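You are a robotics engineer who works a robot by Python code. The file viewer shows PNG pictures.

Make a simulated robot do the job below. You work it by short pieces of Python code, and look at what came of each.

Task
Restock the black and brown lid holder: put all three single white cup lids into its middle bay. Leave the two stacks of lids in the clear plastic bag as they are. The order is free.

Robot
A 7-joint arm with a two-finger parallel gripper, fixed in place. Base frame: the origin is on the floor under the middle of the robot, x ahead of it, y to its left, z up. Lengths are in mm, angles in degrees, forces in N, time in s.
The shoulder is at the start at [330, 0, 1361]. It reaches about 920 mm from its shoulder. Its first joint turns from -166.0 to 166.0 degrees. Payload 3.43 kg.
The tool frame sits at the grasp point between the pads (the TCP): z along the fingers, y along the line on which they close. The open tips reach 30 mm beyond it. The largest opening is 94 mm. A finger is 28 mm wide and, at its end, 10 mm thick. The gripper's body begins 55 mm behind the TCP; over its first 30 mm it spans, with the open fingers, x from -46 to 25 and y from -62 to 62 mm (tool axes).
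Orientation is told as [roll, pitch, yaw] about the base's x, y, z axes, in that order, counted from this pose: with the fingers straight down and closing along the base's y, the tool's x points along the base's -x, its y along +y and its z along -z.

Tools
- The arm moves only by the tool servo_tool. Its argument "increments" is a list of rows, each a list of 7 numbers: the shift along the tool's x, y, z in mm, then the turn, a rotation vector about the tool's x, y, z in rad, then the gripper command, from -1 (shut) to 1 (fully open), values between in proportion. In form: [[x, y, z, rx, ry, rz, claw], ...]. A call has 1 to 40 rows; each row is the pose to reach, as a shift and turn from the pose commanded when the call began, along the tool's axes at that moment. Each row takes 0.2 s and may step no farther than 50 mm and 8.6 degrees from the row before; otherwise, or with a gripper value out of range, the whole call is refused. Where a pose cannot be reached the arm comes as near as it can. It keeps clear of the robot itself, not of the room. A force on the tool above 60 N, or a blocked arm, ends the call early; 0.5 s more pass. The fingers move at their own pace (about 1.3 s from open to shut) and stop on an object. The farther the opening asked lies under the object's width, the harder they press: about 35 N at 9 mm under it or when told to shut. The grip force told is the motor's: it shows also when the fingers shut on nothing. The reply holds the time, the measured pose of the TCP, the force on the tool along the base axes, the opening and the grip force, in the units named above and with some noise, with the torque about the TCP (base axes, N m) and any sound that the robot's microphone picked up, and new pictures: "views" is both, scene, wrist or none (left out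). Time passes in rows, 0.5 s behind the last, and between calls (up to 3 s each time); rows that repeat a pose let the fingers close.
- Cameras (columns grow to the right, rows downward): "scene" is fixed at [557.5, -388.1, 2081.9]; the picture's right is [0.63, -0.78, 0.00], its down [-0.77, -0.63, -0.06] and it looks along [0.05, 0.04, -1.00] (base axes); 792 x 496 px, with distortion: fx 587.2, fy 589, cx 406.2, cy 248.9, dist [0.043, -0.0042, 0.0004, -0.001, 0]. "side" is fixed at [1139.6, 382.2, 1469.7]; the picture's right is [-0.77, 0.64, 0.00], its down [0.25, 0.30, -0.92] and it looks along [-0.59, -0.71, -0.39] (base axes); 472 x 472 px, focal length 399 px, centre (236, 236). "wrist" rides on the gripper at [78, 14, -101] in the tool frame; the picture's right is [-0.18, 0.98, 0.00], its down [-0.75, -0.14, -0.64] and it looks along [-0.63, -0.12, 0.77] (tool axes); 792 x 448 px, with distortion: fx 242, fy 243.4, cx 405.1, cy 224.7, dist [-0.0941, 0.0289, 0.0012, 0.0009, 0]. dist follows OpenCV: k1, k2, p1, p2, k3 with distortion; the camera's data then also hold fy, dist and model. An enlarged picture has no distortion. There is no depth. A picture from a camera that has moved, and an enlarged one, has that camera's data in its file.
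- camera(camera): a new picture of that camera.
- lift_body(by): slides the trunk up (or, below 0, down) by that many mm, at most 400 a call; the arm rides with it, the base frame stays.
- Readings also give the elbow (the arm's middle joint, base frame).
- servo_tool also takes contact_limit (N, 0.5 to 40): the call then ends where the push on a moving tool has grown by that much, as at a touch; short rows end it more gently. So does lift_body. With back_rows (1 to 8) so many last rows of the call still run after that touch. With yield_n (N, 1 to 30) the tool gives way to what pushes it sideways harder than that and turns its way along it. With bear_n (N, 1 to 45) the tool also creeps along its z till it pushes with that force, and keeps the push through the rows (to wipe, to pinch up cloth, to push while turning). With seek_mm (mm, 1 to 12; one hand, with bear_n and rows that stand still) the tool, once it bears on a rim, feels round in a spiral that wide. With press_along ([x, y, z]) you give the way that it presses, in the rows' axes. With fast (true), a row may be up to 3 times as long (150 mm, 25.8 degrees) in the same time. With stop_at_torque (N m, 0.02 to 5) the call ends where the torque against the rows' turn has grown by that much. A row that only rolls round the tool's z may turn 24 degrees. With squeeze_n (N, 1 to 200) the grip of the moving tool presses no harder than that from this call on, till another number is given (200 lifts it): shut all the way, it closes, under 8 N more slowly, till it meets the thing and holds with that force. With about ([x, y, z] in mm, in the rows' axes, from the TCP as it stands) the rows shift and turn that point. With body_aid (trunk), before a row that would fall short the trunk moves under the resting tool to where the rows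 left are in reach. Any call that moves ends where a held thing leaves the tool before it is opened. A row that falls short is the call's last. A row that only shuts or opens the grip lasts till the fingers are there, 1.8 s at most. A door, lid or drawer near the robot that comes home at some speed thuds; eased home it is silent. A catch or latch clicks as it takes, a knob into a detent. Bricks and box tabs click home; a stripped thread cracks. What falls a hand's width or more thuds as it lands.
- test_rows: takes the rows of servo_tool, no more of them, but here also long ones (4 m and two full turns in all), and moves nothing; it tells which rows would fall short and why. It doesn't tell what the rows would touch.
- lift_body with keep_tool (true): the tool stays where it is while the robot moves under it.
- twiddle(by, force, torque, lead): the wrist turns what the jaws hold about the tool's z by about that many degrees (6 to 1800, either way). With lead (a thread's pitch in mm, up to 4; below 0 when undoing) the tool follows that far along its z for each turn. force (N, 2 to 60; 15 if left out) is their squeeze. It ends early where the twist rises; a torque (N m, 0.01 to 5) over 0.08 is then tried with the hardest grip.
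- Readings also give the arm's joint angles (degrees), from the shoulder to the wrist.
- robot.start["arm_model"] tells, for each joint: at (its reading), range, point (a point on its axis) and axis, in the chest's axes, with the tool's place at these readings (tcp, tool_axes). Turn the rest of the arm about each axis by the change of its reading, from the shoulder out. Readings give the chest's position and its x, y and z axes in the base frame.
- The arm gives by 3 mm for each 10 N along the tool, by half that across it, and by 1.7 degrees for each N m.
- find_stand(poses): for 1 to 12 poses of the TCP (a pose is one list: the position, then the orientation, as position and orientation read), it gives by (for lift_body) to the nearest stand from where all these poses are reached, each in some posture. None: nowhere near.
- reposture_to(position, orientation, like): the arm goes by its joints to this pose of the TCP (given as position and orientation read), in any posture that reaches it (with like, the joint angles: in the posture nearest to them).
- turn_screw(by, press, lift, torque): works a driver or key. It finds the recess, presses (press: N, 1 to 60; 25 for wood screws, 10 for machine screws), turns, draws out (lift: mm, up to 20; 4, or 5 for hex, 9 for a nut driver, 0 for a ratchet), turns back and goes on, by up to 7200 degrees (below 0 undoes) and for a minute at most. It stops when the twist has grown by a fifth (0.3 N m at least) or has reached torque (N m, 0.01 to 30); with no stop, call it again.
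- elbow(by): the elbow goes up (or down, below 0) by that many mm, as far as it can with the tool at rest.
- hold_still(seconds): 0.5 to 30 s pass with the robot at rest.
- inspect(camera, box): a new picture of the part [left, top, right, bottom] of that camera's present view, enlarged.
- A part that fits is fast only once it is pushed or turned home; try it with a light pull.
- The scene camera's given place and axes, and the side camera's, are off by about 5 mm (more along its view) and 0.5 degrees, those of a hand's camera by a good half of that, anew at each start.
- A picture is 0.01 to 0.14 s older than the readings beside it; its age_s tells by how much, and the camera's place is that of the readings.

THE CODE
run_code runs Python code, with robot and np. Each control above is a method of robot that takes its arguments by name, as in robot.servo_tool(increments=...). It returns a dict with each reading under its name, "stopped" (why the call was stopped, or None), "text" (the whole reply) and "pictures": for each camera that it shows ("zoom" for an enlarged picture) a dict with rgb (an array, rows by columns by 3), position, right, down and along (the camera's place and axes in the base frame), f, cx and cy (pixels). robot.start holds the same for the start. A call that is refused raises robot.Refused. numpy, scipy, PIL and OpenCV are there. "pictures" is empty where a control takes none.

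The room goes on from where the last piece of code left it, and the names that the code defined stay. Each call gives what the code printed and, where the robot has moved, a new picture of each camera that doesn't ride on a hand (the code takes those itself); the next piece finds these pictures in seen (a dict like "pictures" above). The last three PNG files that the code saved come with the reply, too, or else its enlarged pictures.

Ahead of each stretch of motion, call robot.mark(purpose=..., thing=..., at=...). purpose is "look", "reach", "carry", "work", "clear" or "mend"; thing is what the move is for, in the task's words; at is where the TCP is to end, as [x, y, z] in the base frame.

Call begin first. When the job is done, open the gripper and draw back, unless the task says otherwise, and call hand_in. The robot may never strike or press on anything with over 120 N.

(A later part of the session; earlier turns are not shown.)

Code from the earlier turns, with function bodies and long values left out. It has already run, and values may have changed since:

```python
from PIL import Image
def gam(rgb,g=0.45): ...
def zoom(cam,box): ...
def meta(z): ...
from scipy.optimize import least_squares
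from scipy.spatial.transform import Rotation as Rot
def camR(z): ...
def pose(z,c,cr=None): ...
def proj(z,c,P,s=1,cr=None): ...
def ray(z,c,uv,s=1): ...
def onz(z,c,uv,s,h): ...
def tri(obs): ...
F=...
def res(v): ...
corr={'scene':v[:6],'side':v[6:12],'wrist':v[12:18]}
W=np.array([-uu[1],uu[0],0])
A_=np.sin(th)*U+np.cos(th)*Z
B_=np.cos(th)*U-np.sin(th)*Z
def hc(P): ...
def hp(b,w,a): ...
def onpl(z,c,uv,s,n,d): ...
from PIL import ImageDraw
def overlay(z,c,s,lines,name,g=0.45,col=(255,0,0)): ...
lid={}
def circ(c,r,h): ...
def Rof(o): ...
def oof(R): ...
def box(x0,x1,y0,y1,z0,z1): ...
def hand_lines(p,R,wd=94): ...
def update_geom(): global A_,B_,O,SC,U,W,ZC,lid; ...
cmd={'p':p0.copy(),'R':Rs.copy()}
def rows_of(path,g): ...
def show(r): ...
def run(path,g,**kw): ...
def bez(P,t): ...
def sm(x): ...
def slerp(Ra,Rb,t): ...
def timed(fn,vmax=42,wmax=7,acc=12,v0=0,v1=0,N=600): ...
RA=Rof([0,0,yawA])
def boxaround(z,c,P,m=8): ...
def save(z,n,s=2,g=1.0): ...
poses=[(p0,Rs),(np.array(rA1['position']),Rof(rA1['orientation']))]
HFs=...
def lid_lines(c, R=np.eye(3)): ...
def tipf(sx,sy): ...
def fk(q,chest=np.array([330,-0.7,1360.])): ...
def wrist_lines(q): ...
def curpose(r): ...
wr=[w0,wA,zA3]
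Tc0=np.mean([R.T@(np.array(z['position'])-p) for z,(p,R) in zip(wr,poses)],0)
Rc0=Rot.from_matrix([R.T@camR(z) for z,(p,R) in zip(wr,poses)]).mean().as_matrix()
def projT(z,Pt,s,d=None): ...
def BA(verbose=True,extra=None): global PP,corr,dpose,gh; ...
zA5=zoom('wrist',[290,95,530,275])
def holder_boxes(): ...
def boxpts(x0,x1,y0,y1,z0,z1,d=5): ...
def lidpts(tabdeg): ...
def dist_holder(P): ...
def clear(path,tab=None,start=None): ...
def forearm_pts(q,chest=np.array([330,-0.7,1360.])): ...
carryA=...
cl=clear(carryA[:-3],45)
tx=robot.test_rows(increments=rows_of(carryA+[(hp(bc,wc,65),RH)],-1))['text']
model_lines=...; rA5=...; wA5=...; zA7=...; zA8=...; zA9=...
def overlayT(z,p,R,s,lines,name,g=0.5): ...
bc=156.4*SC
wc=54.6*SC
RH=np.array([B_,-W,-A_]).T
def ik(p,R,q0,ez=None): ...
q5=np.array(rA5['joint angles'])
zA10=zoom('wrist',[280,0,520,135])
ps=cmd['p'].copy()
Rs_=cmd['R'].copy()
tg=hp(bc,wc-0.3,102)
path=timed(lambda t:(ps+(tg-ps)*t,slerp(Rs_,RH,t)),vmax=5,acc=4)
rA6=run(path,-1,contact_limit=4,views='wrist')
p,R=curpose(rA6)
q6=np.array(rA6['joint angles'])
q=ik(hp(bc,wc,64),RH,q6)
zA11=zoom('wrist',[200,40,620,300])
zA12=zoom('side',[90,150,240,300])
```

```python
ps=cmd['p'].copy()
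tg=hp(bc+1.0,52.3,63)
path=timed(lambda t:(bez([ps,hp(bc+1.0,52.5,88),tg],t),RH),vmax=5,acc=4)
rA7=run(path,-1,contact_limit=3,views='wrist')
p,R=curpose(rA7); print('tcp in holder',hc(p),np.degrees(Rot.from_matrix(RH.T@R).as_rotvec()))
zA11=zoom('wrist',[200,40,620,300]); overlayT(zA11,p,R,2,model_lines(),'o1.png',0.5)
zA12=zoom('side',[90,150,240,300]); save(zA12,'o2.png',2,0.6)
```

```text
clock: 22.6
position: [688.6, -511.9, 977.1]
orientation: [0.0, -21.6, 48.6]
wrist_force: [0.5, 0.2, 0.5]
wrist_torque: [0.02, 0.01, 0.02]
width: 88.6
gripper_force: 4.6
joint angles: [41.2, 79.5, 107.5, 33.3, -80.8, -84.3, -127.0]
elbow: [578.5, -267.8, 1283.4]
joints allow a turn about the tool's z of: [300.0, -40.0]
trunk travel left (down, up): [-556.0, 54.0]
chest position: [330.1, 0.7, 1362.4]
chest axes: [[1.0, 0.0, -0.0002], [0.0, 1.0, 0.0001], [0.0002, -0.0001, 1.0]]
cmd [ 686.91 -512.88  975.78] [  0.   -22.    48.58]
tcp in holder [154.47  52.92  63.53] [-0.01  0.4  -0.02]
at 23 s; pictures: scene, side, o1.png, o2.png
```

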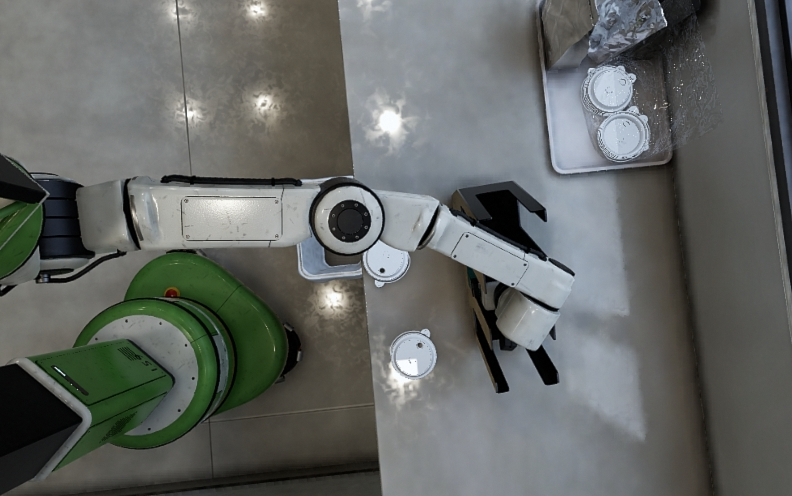

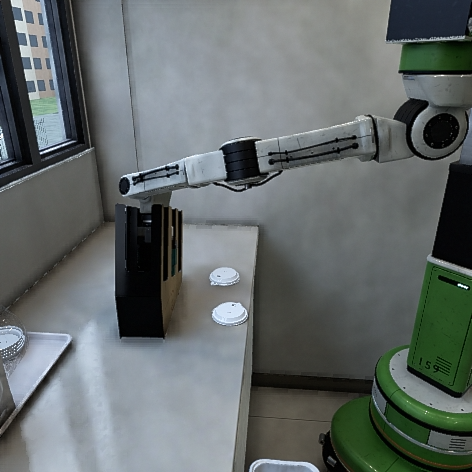

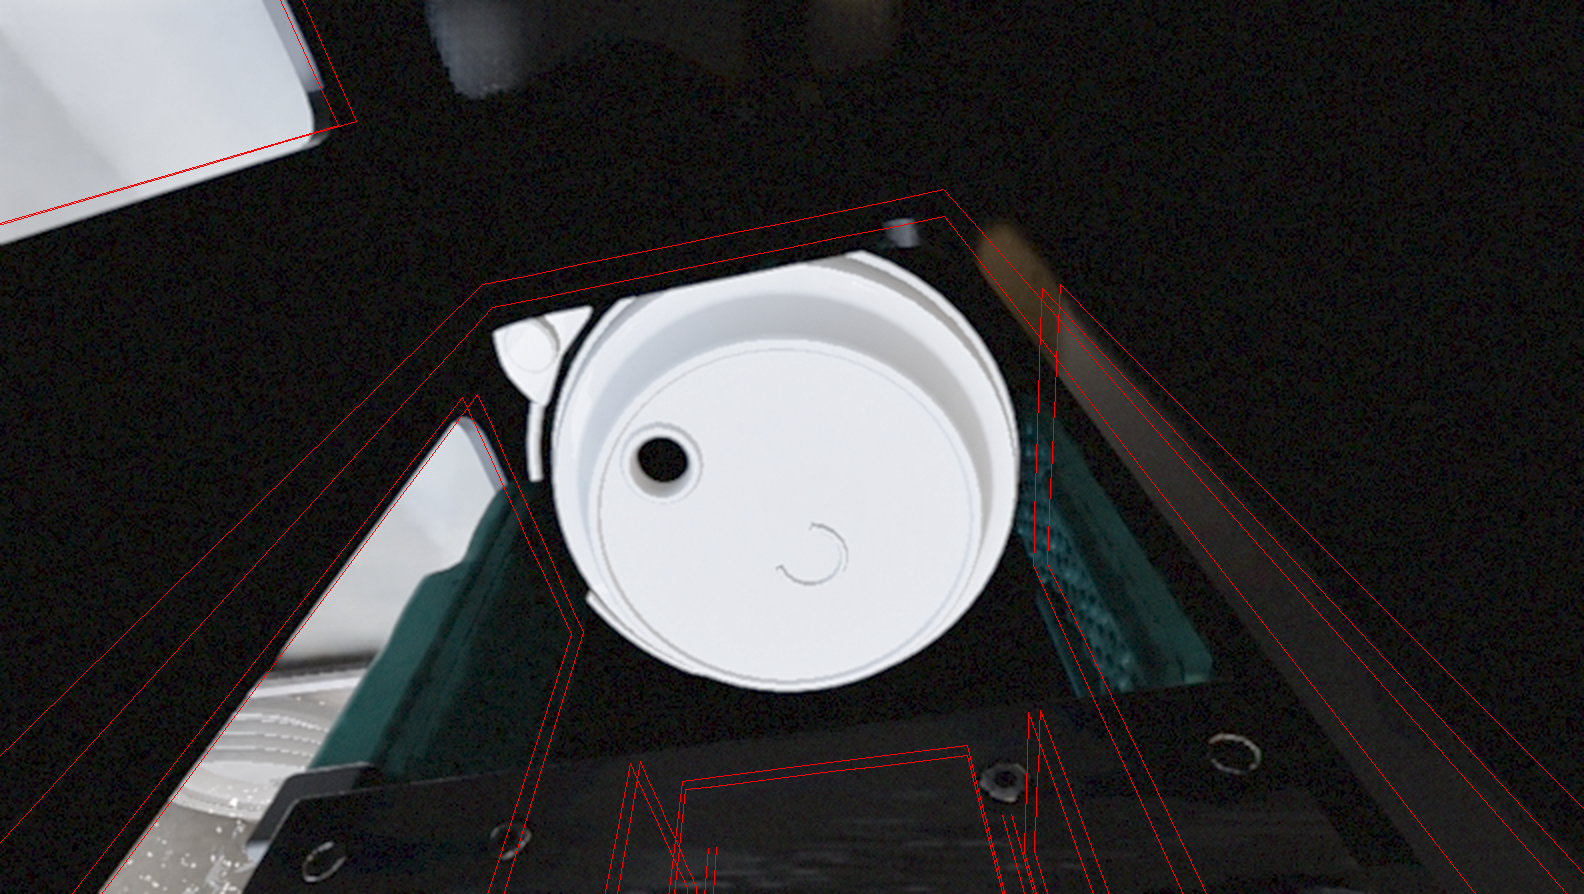

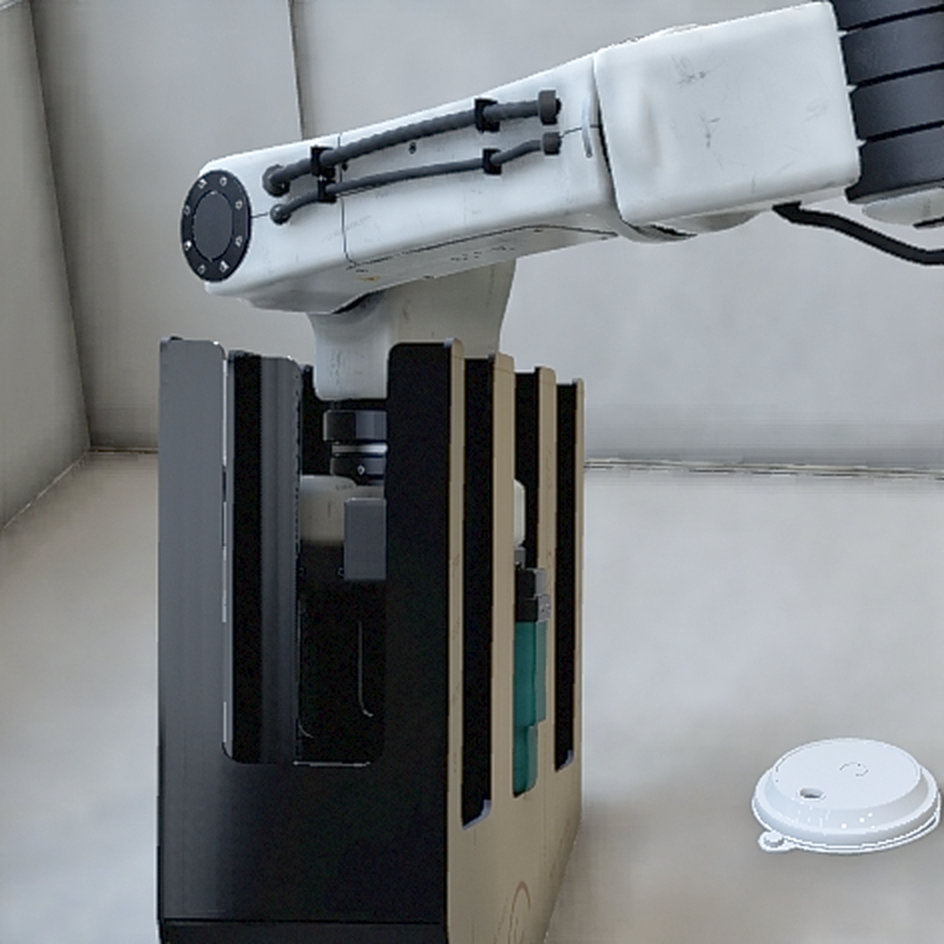

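```python
robot.mark(purpose='clear',thing='first single white cup lid in the middle bay',at=[float(x) for x in hp(bc,wc,275)])
rA8=run([(cmd['p'],RH)],1,views='wrist')
p,R=curpose(rA8); print('tcp in holder',hc(p))
zA13=zoom('wrist',[280,70,540,230]); save(zA13,'o1.png',2,0.7); print(meta(zA13))
```

```text
clock: 23.4
position: [687.0, -512.5, 975.1]
orientation: [0.0, -22.0, 48.5]
wrist_force: [0.2, 0.6, 0.2]
mean force: [0.05, 0.28, -0.2]
wrist_torque: [0.0, 0.0, 0.01]
width: 94.2
gripper_force: 0.1
joint angles: [41.2, 79.6, 107.6, 33.5, -80.6, -84.5, -127.3]
elbow: [579.3, -266.8, 1284.3]
joints allow a turn about the tool's z of: [300.0, -40.0]
trunk travel left (down, up): [-556.0, 54.0]
chest position: [330.0, 0.6, 1362.4]
chest axes: [[1.0, 0.0, -0.0001], [0.0, 1.0, 0.0002], [0.0001, -0.0002, 1.0]]
cmd [ 686.91 -512.88  975.78] [  0.   -22.    48.58]
tcp in holder [156.62  52.12  62.24]
({'position': array([ 604.3, -585.1, 1039.9]), 'right': array([-0.62,  0.78,  0.07]), 'down': array([0.41, 0.25, 0.88]), 'along': array([ 0.67,  0.57, -0.47]), 'f': 641.3, 'cx': 382.5, 'cy': 433.0, 'age_s': 0.041}, (447, 792, 3))
at 23 s; pictures: scene, side, o1.png
```

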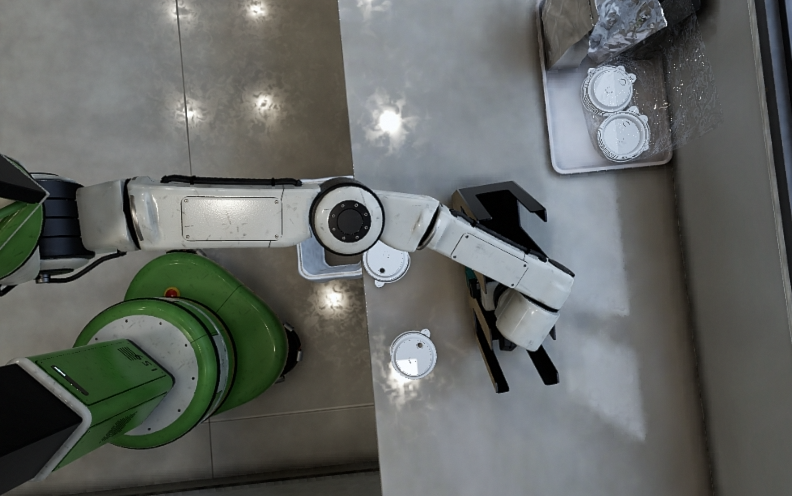

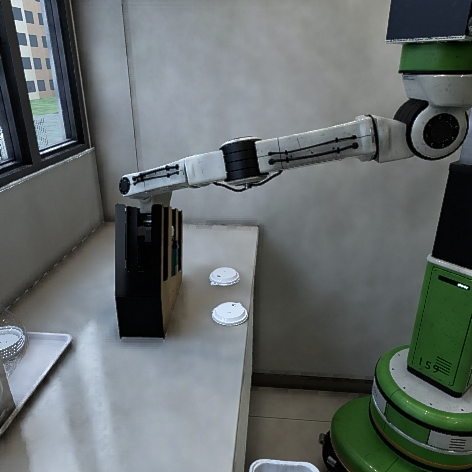

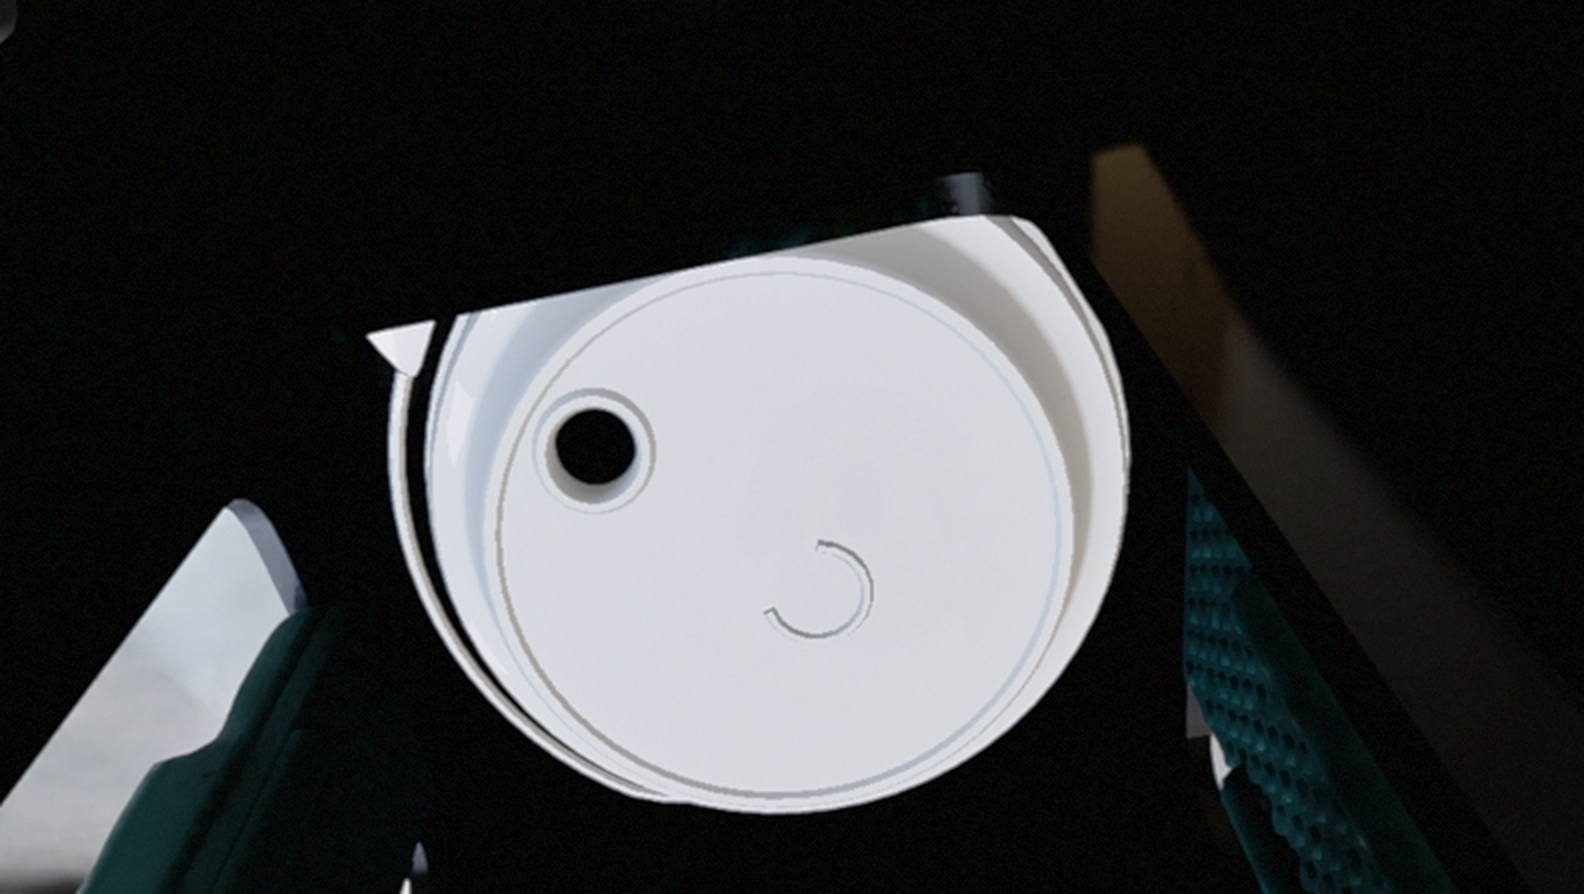

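```python
def rayT(z,uv,s):
    d=corr['wrist']; Rc=Rc0@Rot.from_rotvec(np.radians(d[3:])).as_matrix(); o=Tc0+Rc0@d[:3]
    return o,Rc@np.array([(uv[0]/s-z['cx'])/z['f'],(uv[1]/s-z['cy'])/z['f'],1])
def ringfit(z,uvs,s,Rr=36.8,zt=None):
    def f(v):
        out=[]
        for uv in uvs:
            o,d=rayT(z,uv,s); h=v[2] if zt is None else zt; P=o+d*(h-o[2])/d[2]; out.append(np.linalg.norm(P[:2]-v[:2])-(Rr if zt is None else v[2]))
        return out
    so=least_squares(f,[0,0,35]); return so.x,np.round(so.fun,2)
print('held',ringfit(zA5,[(484,470),(1073,470),(778,198),(775,723)],2))
c,e=ringfit(zA13,[(484,545),(1073,530),(780,256),(775,806)],2); print(c,e,'top in holder',hc(p+R@c))
def seq(*segs):
    # segs: (weight, fn)
    ws=np.r_[0,np.cumsum([s[0] for s in segs])]; ws=ws/ws[-1]
    def fn(t):
        i=min(np.searchsorted(ws,t,side='right')-1,len(segs)-1); return segs[i][1]((t-ws[i])/(ws[i+1]-ws[i]))
    return fn
def armcheck(path,q):
    q=np.array(q,float); m=[]
    for p_,R_ in path:
        q=ik(p_,R_,q); m.append(round(float(dist_holder(forearm_pts(q))),0))
    return m,q,fk(q)[2][3]
def out_to(k,ztcp=901):
    Rk=Rof([0,0,(lid[k]['tab']+45+90+90)%180-90]); pk=np.array([*lid[k]['c'][:2],ztcp])
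    ps=cmd['p'].copy(); top=hp(bc,wc,262)
    p1=timed(lambda t:(bez([ps,hp(bc,wc,130),top],t),RH),vmax=26,acc=7,v1=26)
    p2=timed(lambda t:(bez([top,hp(bc,wc-5,375),np.r_[pk[:2],1290]-45*W,pk+[0,0,170],pk],t),slerp(RH,Rk,sm((t-0.1)/0.72))),vmax=40,acc=8,v0=26)
    return p1,p2,Rk,pk
p1,p2,RB,pB=out_to('B'); print(oof(RB),len(p1),len(p2),clear(p1),clear(p2[2:]))
print(armcheck(p1+p2,rA8['joint angles'])); print(robot.test_rows(increments=rows_of(p1+p2,1))['text'])
for p_,R_ in p2: print(p_,hc(p_),oof(R_))
c1,c2,RC,pC=out_to('C'); print(oof(RC),len(c1),len(c2),clear(c2[2:])); print(armcheck(c1+c2,rA8['joint angles']))
```

```text
held (array([-1.22, -0.58, 16.87]), array([-0.68, -0.67,  0.75,  0.56]))
[ 2.3   0.47 42.33] [-0.18 -0.18  0.21  0.16] top in holder [158.92  51.67  19.91]
[  0.     0.   -19.41] 10 19 {'fing': 7.8, 'body': 3.4, 'motor': 12.8, 'cam': 9.8, 'neck': 12.9} {'fing': 53.3, 'body': 106.5, 'motor': 101.3, 'cam': 188.1, 'neck': 105.7}
([19.0, 28.0, 45.0, 67.0, 91.0, 111.0, 131.0, 150.0, 169.0, 188.0, 209.0, 226.0, 236.0, 238.0, 235.0, 228.0, 218.0, 204.0, 185.0, 160.0, 128.0, 95.0, 68.0, 52.0, 48.0, 47.0, 47.0, 47.0, 48.0], array([  0.26,  71.95, 113.38,  96.28, -68.21, -70.05, -84.77]), array([ 677.78,  -36.75, 1231.29]))
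every row is in reach
[ 629.72 -568.33 1188.01] [150.81  46.1  289.53] [  0.   -22.    48.58]
[ 615.61 -546.1  1213.57] [134.44  20.82 310.48] [  0.29 -21.58  47.04]
[ 602.58 -512.55 1226.65] [114.2  -11.15 316.41] [  1.35 -19.83  40.87]
[ 593.64 -483.43 1229.08] [ 98.53 -37.12 312.7 ] [  2.28 -17.74  34.03]
[ 586.92 -458.07 1226.06] [ 86.15 -58.94 304.44] [  2.94 -15.55  27.31]
[ 581.58 -435.18 1219.14] [ 76.11 -78.09 292.92] [  3.32 -13.31  20.67]
[ 577.26 -414.23 1208.77] [ 68.08 -95.19 278.49] [  3.44 -11.04  14.11]
[ 573.81 -394.93 1194.85] [  61.99 -110.54  261.02] [ 3.29 -8.78  7.6 ]
[ 571.16 -377.11 1176.85] [  57.96 -124.32  239.97] [ 2.88 -6.54  1.12]
[ 569.32 -360.64 1153.45] [  56.41 -136.59  214.1 ] [ 2.22 -4.37 -5.35]
[ 568.45 -345.45 1121.38] [  58.39 -147.3   180.32] [  1.33  -2.29 -11.81]
[ 568.79 -334.36 1083.46] [  64.69 -154.38  141.97] [  0.51  -0.79 -16.72]
[ 569.95 -328.02 1044.47] [  74.17 -157.7   103.75] [  0.05  -0.08 -19.15]
[ 571.49 -325.06 1005.08] [  85.92 -158.51   66.01] [ -0.     0.   -19.41]
[ 572.89 -324.29  968.71] [  98.15 -157.96   31.73] [ -0.     0.   -19.41]
[ 573.78 -324.42  940.09] [ 108.42 -157.21    5.01] [ -0.     0.   -19.41]
[ 574.2  -324.64  919.28] [ 116.11 -156.75  -14.33] [ -0.     0.   -19.41]
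[ 574.32 -324.73  906.29] [ 120.97 -156.6   -26.37] [ -0.     0.   -19.41]
[ 574.33 -324.74  901.  ] [ 122.95 -156.59  -31.28] [ -0.     0.   -19.41]
[  0.     0.   -32.94] 10 21 {'fing': 90.3, 'body': 98.8, 'motor': 82.5, 'cam': 164.3, 'neck': 81.0}
([19.0, 28.0, 45.0, 67.0, 91.0, 111.0, 131.0, 150.0, 169.0, 188.0, 209.0, 229.0, 240.0, 243.0, 243.0, 240.0, 234.0, 227.0, 217.0, 205.0, 191.0, 173.0, 150.0, 124.0, 102.0, 74.0, 47.0, 31.0, 25.0, 24.0, 25.0], array([ 34.14,  70.89, 106.06,  72.55, -75.57, -69.65, -79.08]), array([ 596.95, -225.43, 1229.1 ]))
at 23 s; pictures: scene, side
```

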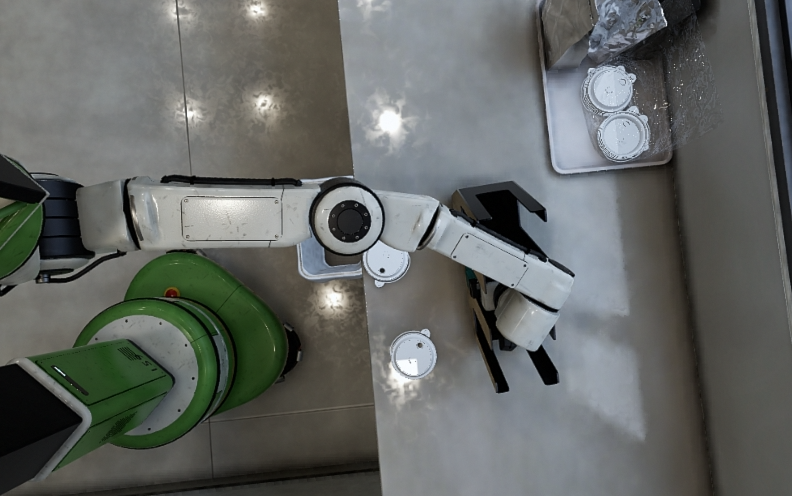

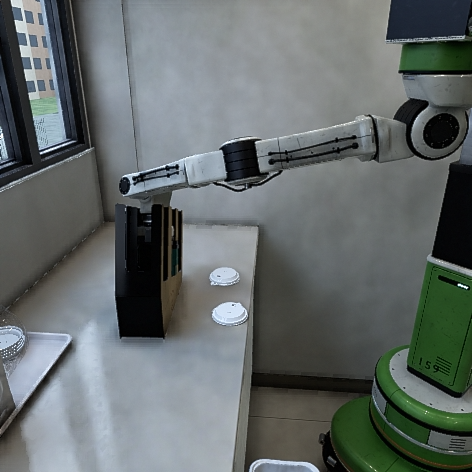

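```python
def withdraw():
    ps=cmd['p'].copy(); top=hp(bc,wc,262)
    return timed(lambda t:(bez([ps,hp(bc,wc,100),hp(bc,wc,150),top],t),RH),vmax=19,acc=6)
def reach(k,ztcp=902):
    Rk=Rof([0,0,(lid[k]['tab']+45+90+90)%180-90]); pk=np.array([*lid[k]['c'][:2],ztcp]); top=cmd['p'].copy()
    return timed(lambda t:(bez([top,hp(bc,wc-30,335),np.r_[pk[:2],1270]-35*W,pk+[0,0,170],pk],t),slerp(RH,Rk,sm((t-0.08)/0.74))),vmax=40,acc=8),Rk,pk
r=run(withdraw(),1)
path,RB,pB=reach('B'); cl=clear(path[2:]); print(cl,clear(path))
if not r['stopped'] and min(cl.values())>25:
    robot.mark(purpose='reach',thing='second single white cup lid',at=[float(pB[0]),float(pB[1]),891.7])
    rB1=run(path,1,views='wrist')
    print(dist_holder(forearm_pts(rB1['joint angles'],np.array(rB1['chest position']))))
    zB1=zoom('wrist',[290,95,530,275]); save(zB1,'o1.png')
    p,R=curpose(rB1); print(R.T@(lid['B']['c']-p))
    zB2=zoom('side',[188,265,272,349]); overlay(zB2,'side',3,lid_lines(lid['B']['c'])+hand_lines(p,R,95.8)[:12],'o2.png',1.0)
```

```text
clock: 26.5
position: [639.8, -570.5, 1161.2]
orientation: [0.0, -22.0, 48.5]
wrist_force: [-0.8, 0.4, -1.1]
wrist_torque: [-0.03, 0.01, 0.01]
width: 94.2
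gripper_force: 0.0
joint angles: [48.4, 94.9, 105.8, 31.5, -88.4, -99.3, -126.3]
elbow: [548.5, -299.0, 1382.9]
joints allow a turn about the tool's z of: [290.0, -40.0]
trunk travel left (down, up): [-556.0, 54.0]
chest position: [329.9, -0.1, 1360.6]
chest axes: [[1.0, 0.0, -0.0001], [0.0, 1.0, 0.0001], [0.0001, -0.0001, 1.0]]
cmd [ 639.74 -569.44 1160.66] [  0.   -22.    48.58]
{'fing': 39.2, 'body': 102.6, 'motor': 98.6, 'cam': 161.3, 'neck': 105.5} {'fing': 24.2, 'body': 102.6, 'motor': 98.6, 'cam': 142.6, 'neck': 105.5}
clock: 31.1
position: [573.5, -325.2, 900.8]
orientation: [0.2, 0.0, -19.3]
wrist_force: [0.4, 0.7, 0.3]
wrist_torque: [-0.01, -0.03, -0.01]
width: 94.2
gripper_force: 0.0
joint angles: [1.7, 74.0, 115.2, 95.9, -69.9, -67.9, -86.0]
elbow: [682.9, -44.0, 1242.9]
joints allow a turn about the tool's z of: [260.0, -140.0]
trunk travel left (down, up): [-556.0, 54.0]
chest position: [330.0, 0.0, 1360.4]
chest axes: [[1.0, 0.0, -0.0002], [0.0, 1.0, 0.0], [0.0002, 0.0, 1.0]]
cmd [ 574.33 -324.74  902.  ] [ -0.     0.   -19.41]
47.265772417986625
[-0.63  0.62 24.74]
at 31 s; pictures: scene, side, o1.png, o2.png
```

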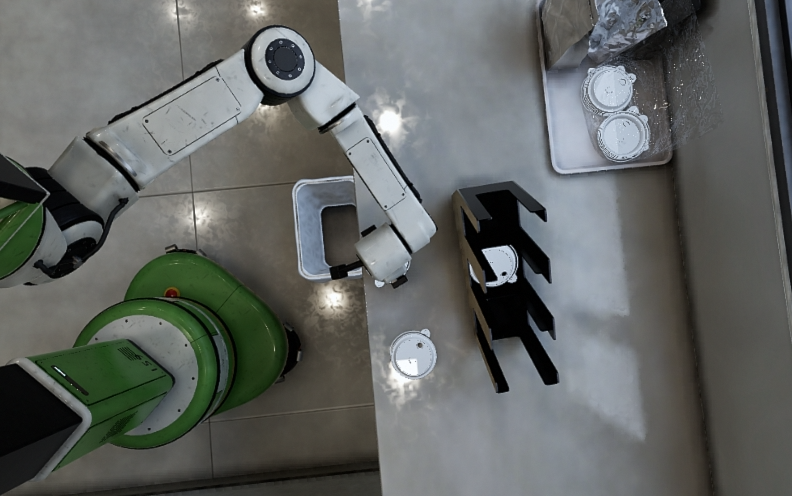

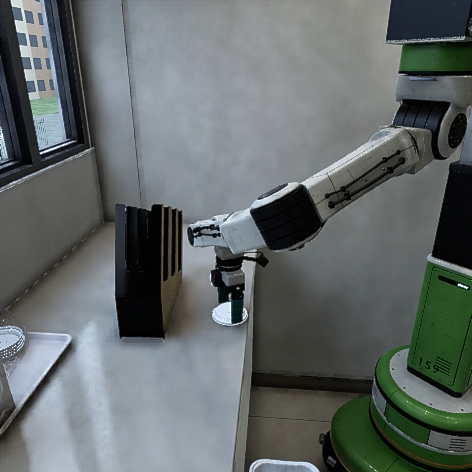

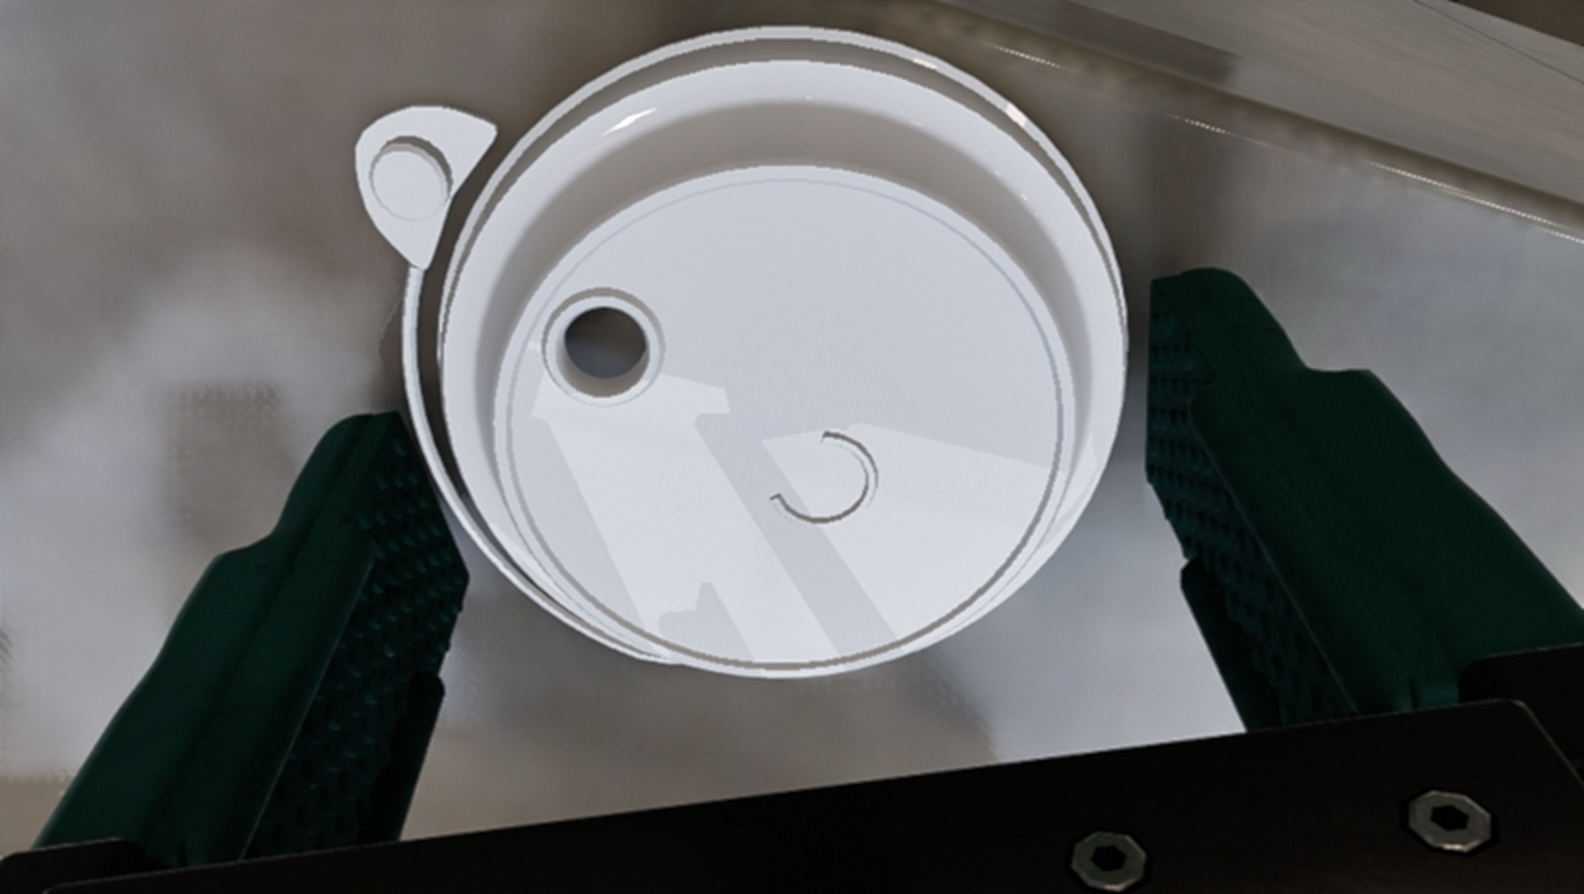

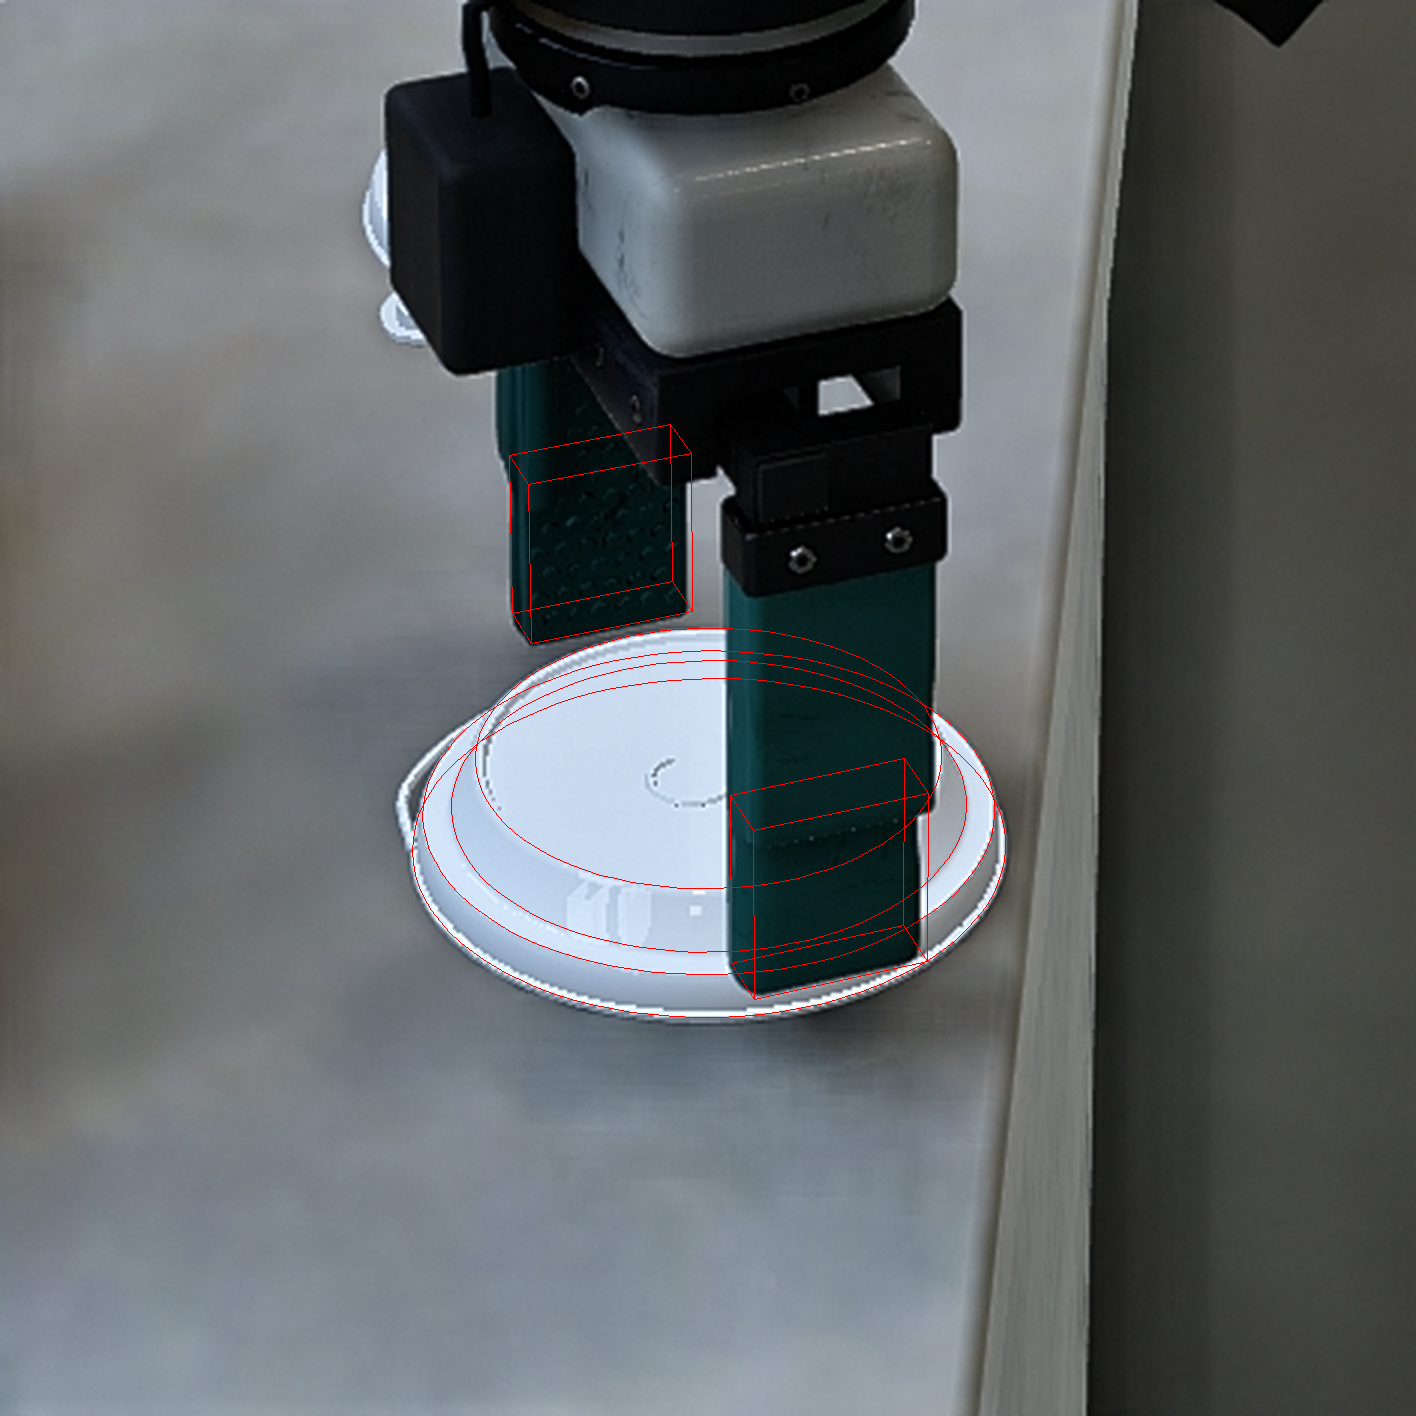

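```python
ps=cmd['p'].copy()
path=[(ps+RB@np.array(d),RB) for d in [(0.3,0.2,2.5),(0.5,0.2,6),(0.5,0.2,8.8),(0.5,0.2,10.2)]]
rB2=run(path,1,contact_limit=3)
if not rB2['stopped']:
    rB3=run([(cmd['p'],RB)],-1,squeeze_n=6,views='wrist')
zB3=zoom('wrist',[290,95,530,275]); save(zB3,'o1.png')
def carry(Rk,aend=262):
    ps=cmd['p'].copy()
    return timed(lambda t:(bez([ps,ps+[0,0,180],np.r_[ps[:2],1285]-45*W,hp(bc,wc-15,345),hp(bc,wc,aend)],t),slerp(Rk,RH,sm((t-0.14)/0.72))),vmax=40,acc=8)
cB=carry(RB); print(len(cB),clear(cB[:-3],45),clear(cB,45),armcheck(cB,rB2['joint angles'])); print(robot.test_rows(increments=rows_of(cB,-1))['text'])
```

```text
clock: 32.7
position: [573.6, -325.1, 891.1]
orientation: [0.1, 0.0, -19.3]
wrist_force: [-0.4, -1.0, 1.1]
wrist_torque: [-0.05, 0.03, -0.04]
width: 94.2
gripper_force: 0.1
joint angles: [1.8, 72.9, 115.6, 95.0, -69.1, -67.4, -85.7]
elbow: [679.2, -45.8, 1235.6]
joints allow a turn about the tool's z of: [260.0, -140.0]
trunk travel left (down, up): [-556.0, 54.0]
chest position: [329.9, 0.1, 1360.4]
chest axes: [[1.0, 0.0, -0.0002], [0.0, 1.0, 0.0], [0.0002, 0.0, 1.0]]
stopped in row 4: the force on the tool changed by as much as was asked; the commanded pose now lies on the row's line, as far along as the tool got
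cmd [ 573.6 -325.1  891.1] [  0.1   0.  -19.3]
21 {'fing': 43.4, 'body': 104.4, 'motor': 102.7, 'cam': 165.4, 'neck': 106.3, 'lid': 41.4} {'fing': 21.2, 'body': 100.1, 'motor': 102.7, 'cam': 138.8, 'neck': 106.3, 'lid': 13.8} ([49.0, 48.0, 47.0, 48.0, 51.0, 63.0, 89.0, 121.0, 149.0, 173.0, 193.0, 208.0, 219.0, 227.0, 231.0, 230.0, 223.0, 213.0, 202.0, 194.0, 190.0], array([  48.07,   94.9 ,  105.36,   31.94,  -88.11,  -99.48, -126.54]), array([ 550.45, -300.61, 1382.12]))
every row is in reach
at 33 s; pictures: scene, side, o1.png
```

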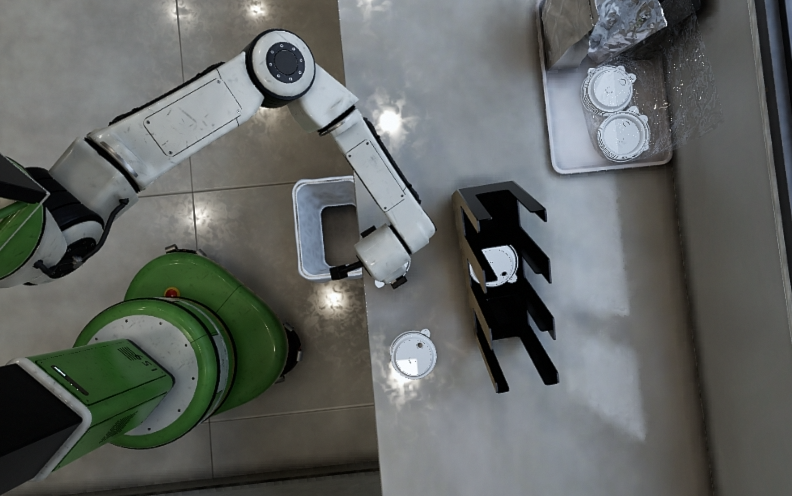

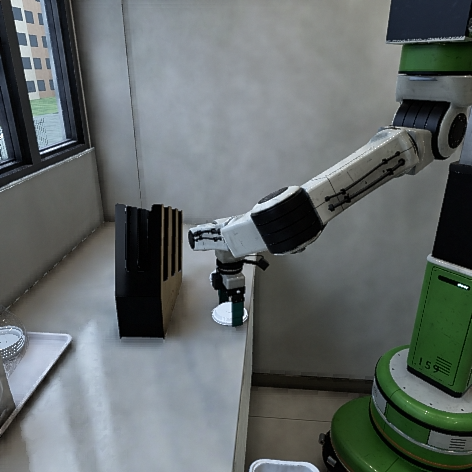

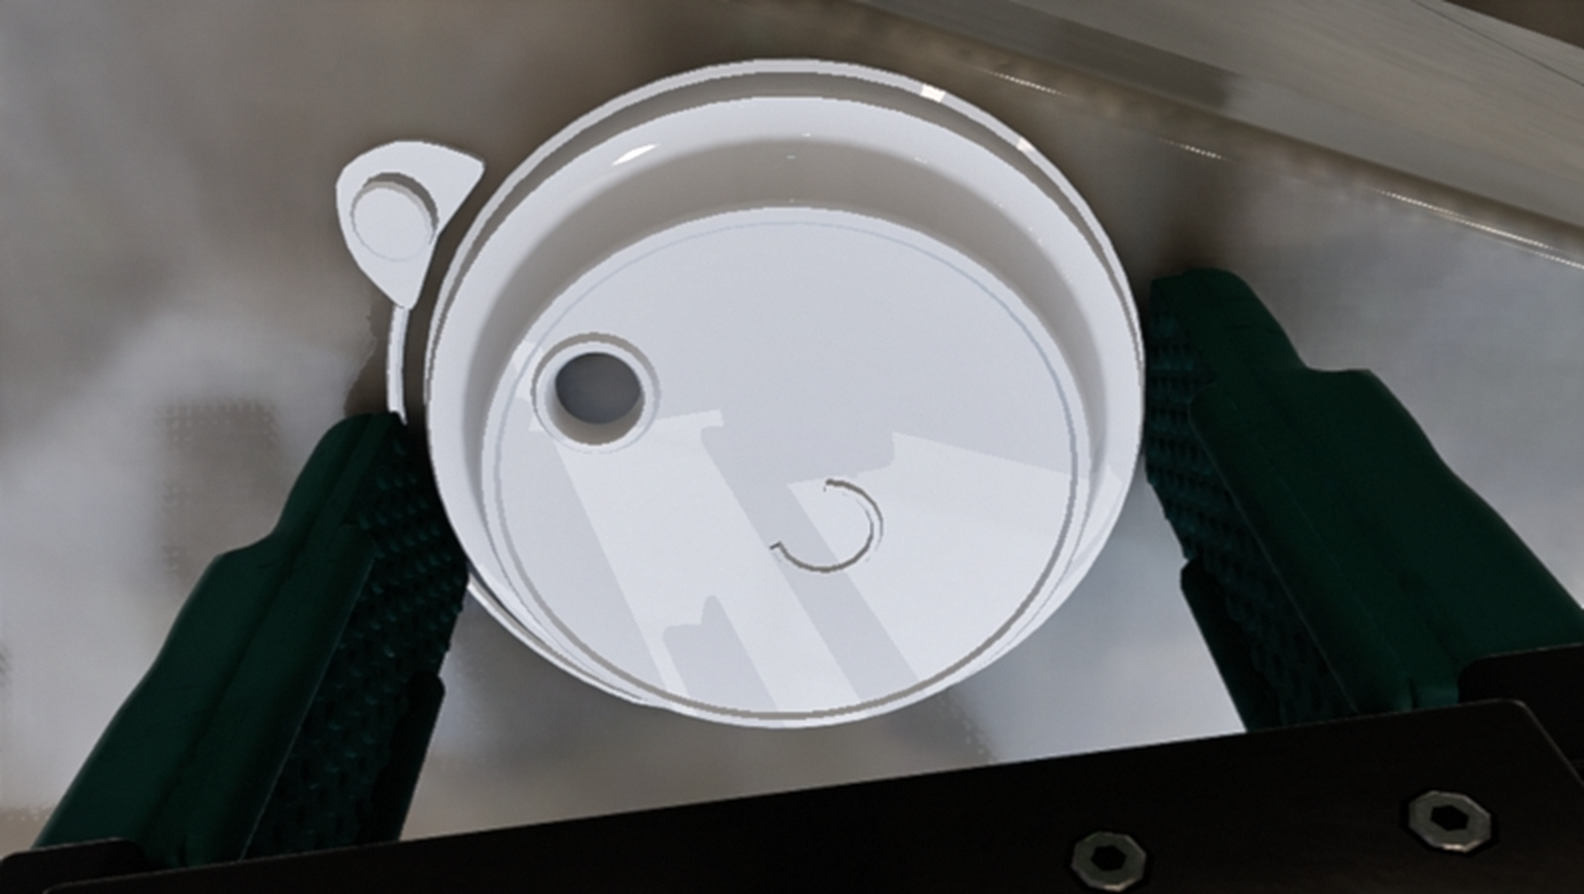

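```python
cmd['p']=path[-1][0].copy(); cmd['R']=RB.copy()
rB3=run([(cmd['p'],RB)],-1,squeeze_n=6,views='wrist')
zB3=zoom('wrist',[290,95,530,275]); save(zB3,'o1.png')
```

```text
clock: 33.6
position: [574.0, -325.0, 891.0]
orientation: [0.0, 0.0, -19.2]
wrist_force: [0.3, 0.1, 1.3]
mean force: [-0.15, 0.22, 0.73]
wrist_torque: [0.02, -0.05, -0.04]
width: 89.8
gripper_force: 6.6
joint angles: [1.7, 72.9, 115.6, 95.0, -69.1, -67.3, -85.5]
elbow: [681.2, -43.7, 1236.1]
joints allow a turn about the tool's z of: [260.0, -140.0]
trunk travel left (down, up): [-556.0, 54.0]
chest position: [329.9, 0.1, 1360.4]
chest axes: [[1.0, 0.0, -0.0002], [0.0, 1.0, 0.0], [0.0002, 0.0, 1.0]]
cmd [ 573.92 -324.39  891.8 ] [  0.     0.   -19.41]
at 34 s; pictures: scene, side, o1.png
```

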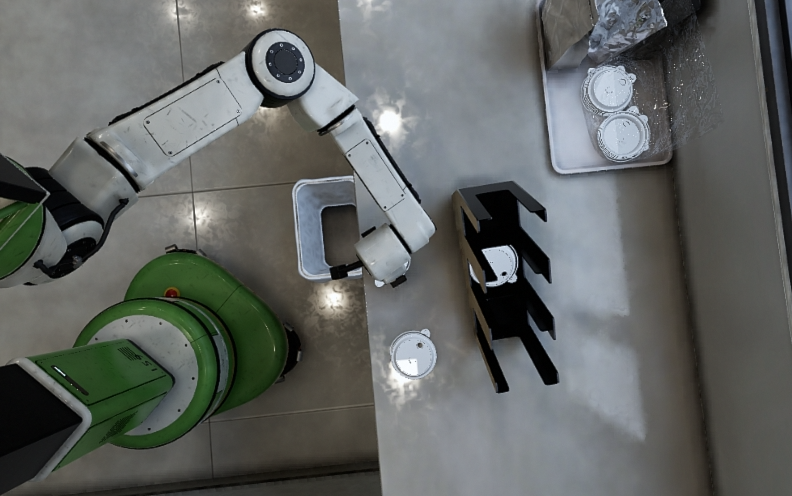

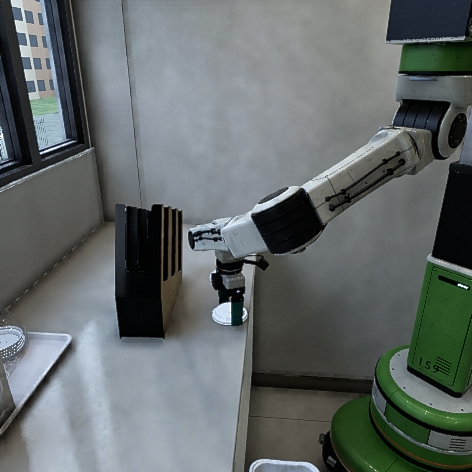

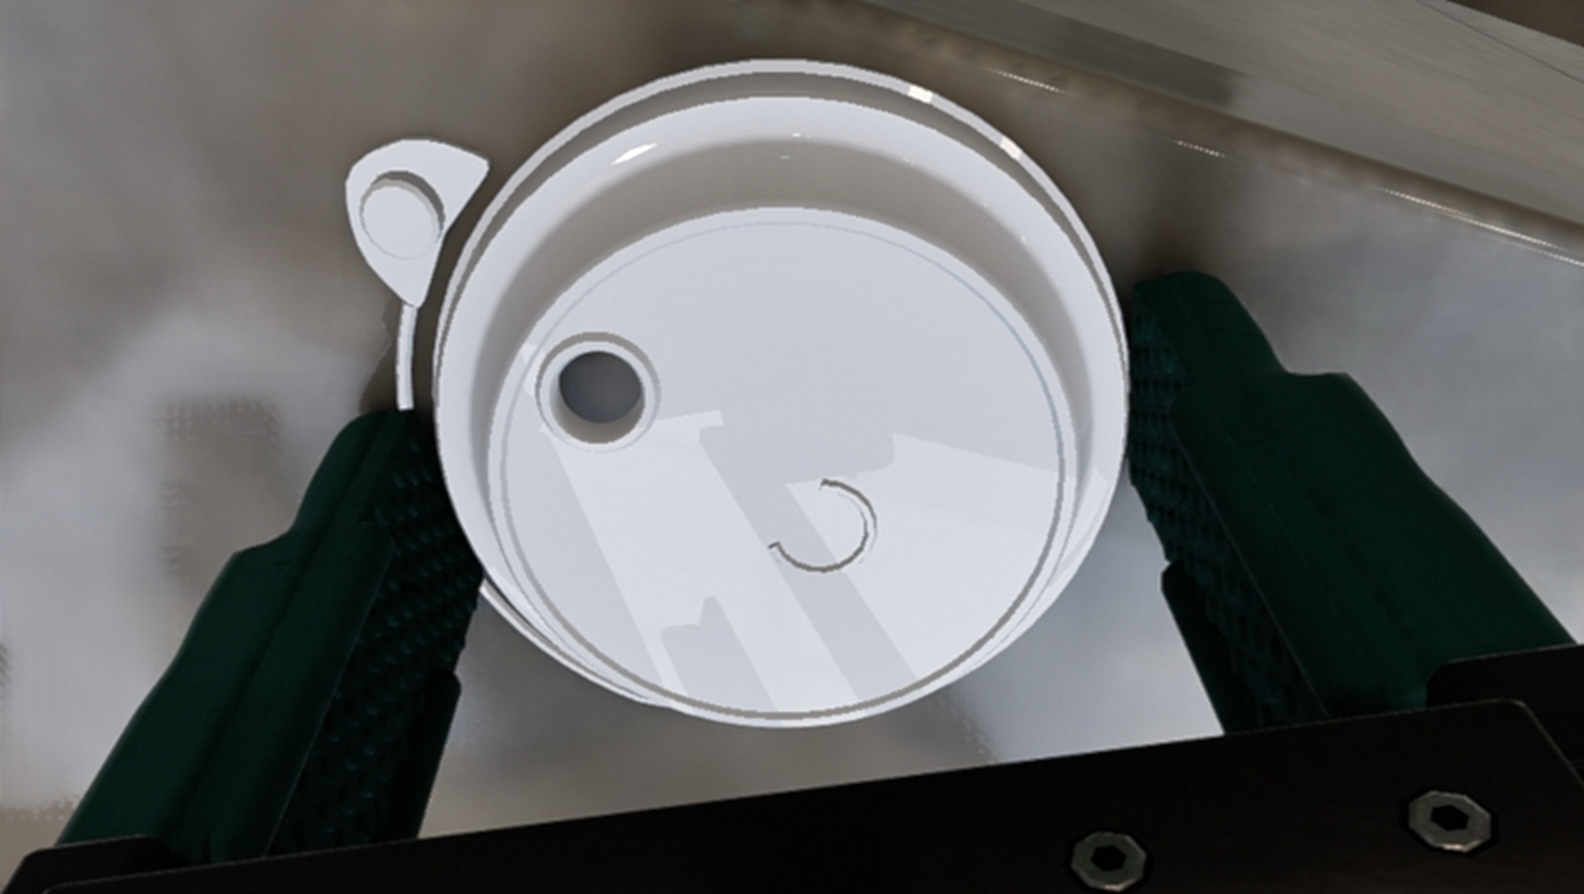

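```python
cmd['p'][2]=891.3
robot.mark(purpose='carry',thing='second single white cup lid, into the middle bay of the lid holder',at=[float(x) for x in hp(bc+1,52.3,63)])
rB4=run(carry(RB),-1,views='wrist')
p,R=curpose(rB4); print('tcp in holder',hc(p),np.degrees(Rot.from_matrix(RH.T@R).as_rotvec()))
zB4=zoom('wrist',[200,40,620,300]); overlayT(zB4,p,R,2,model_lines(),'o1.png',0.6)
```

```text
clock: 38.3
position: [640.2, -567.7, 1161.2]
orientation: [-0.1, -22.0, 48.4]
wrist_force: [-0.2, 0.4, 0.3]
wrist_torque: [-0.03, 0.01, 0.0]
width: 88.2
gripper_force: 4.5
joint angles: [47.7, 94.1, 102.1, 32.2, -84.7, -100.4, -126.5]
elbow: [548.8, -297.1, 1376.7]
joints allow a turn about the tool's z of: [290.0, -40.0]
trunk travel left (down, up): [-556.0, 54.0]
chest position: [329.9, -0.1, 1360.3]
chest axes: [[1.0, -0.0001, -0.0002], [0.0001, 1.0, 0.0001], [0.0002, -0.0001, 1.0]]
cmd [ 639.74 -569.44 1160.66] [  0.   -22.    48.58]
tcp in holder [153.99  53.55 261.89] [0.17 0.   0.17]
at 38 s; pictures: scene, side, o1.png
```

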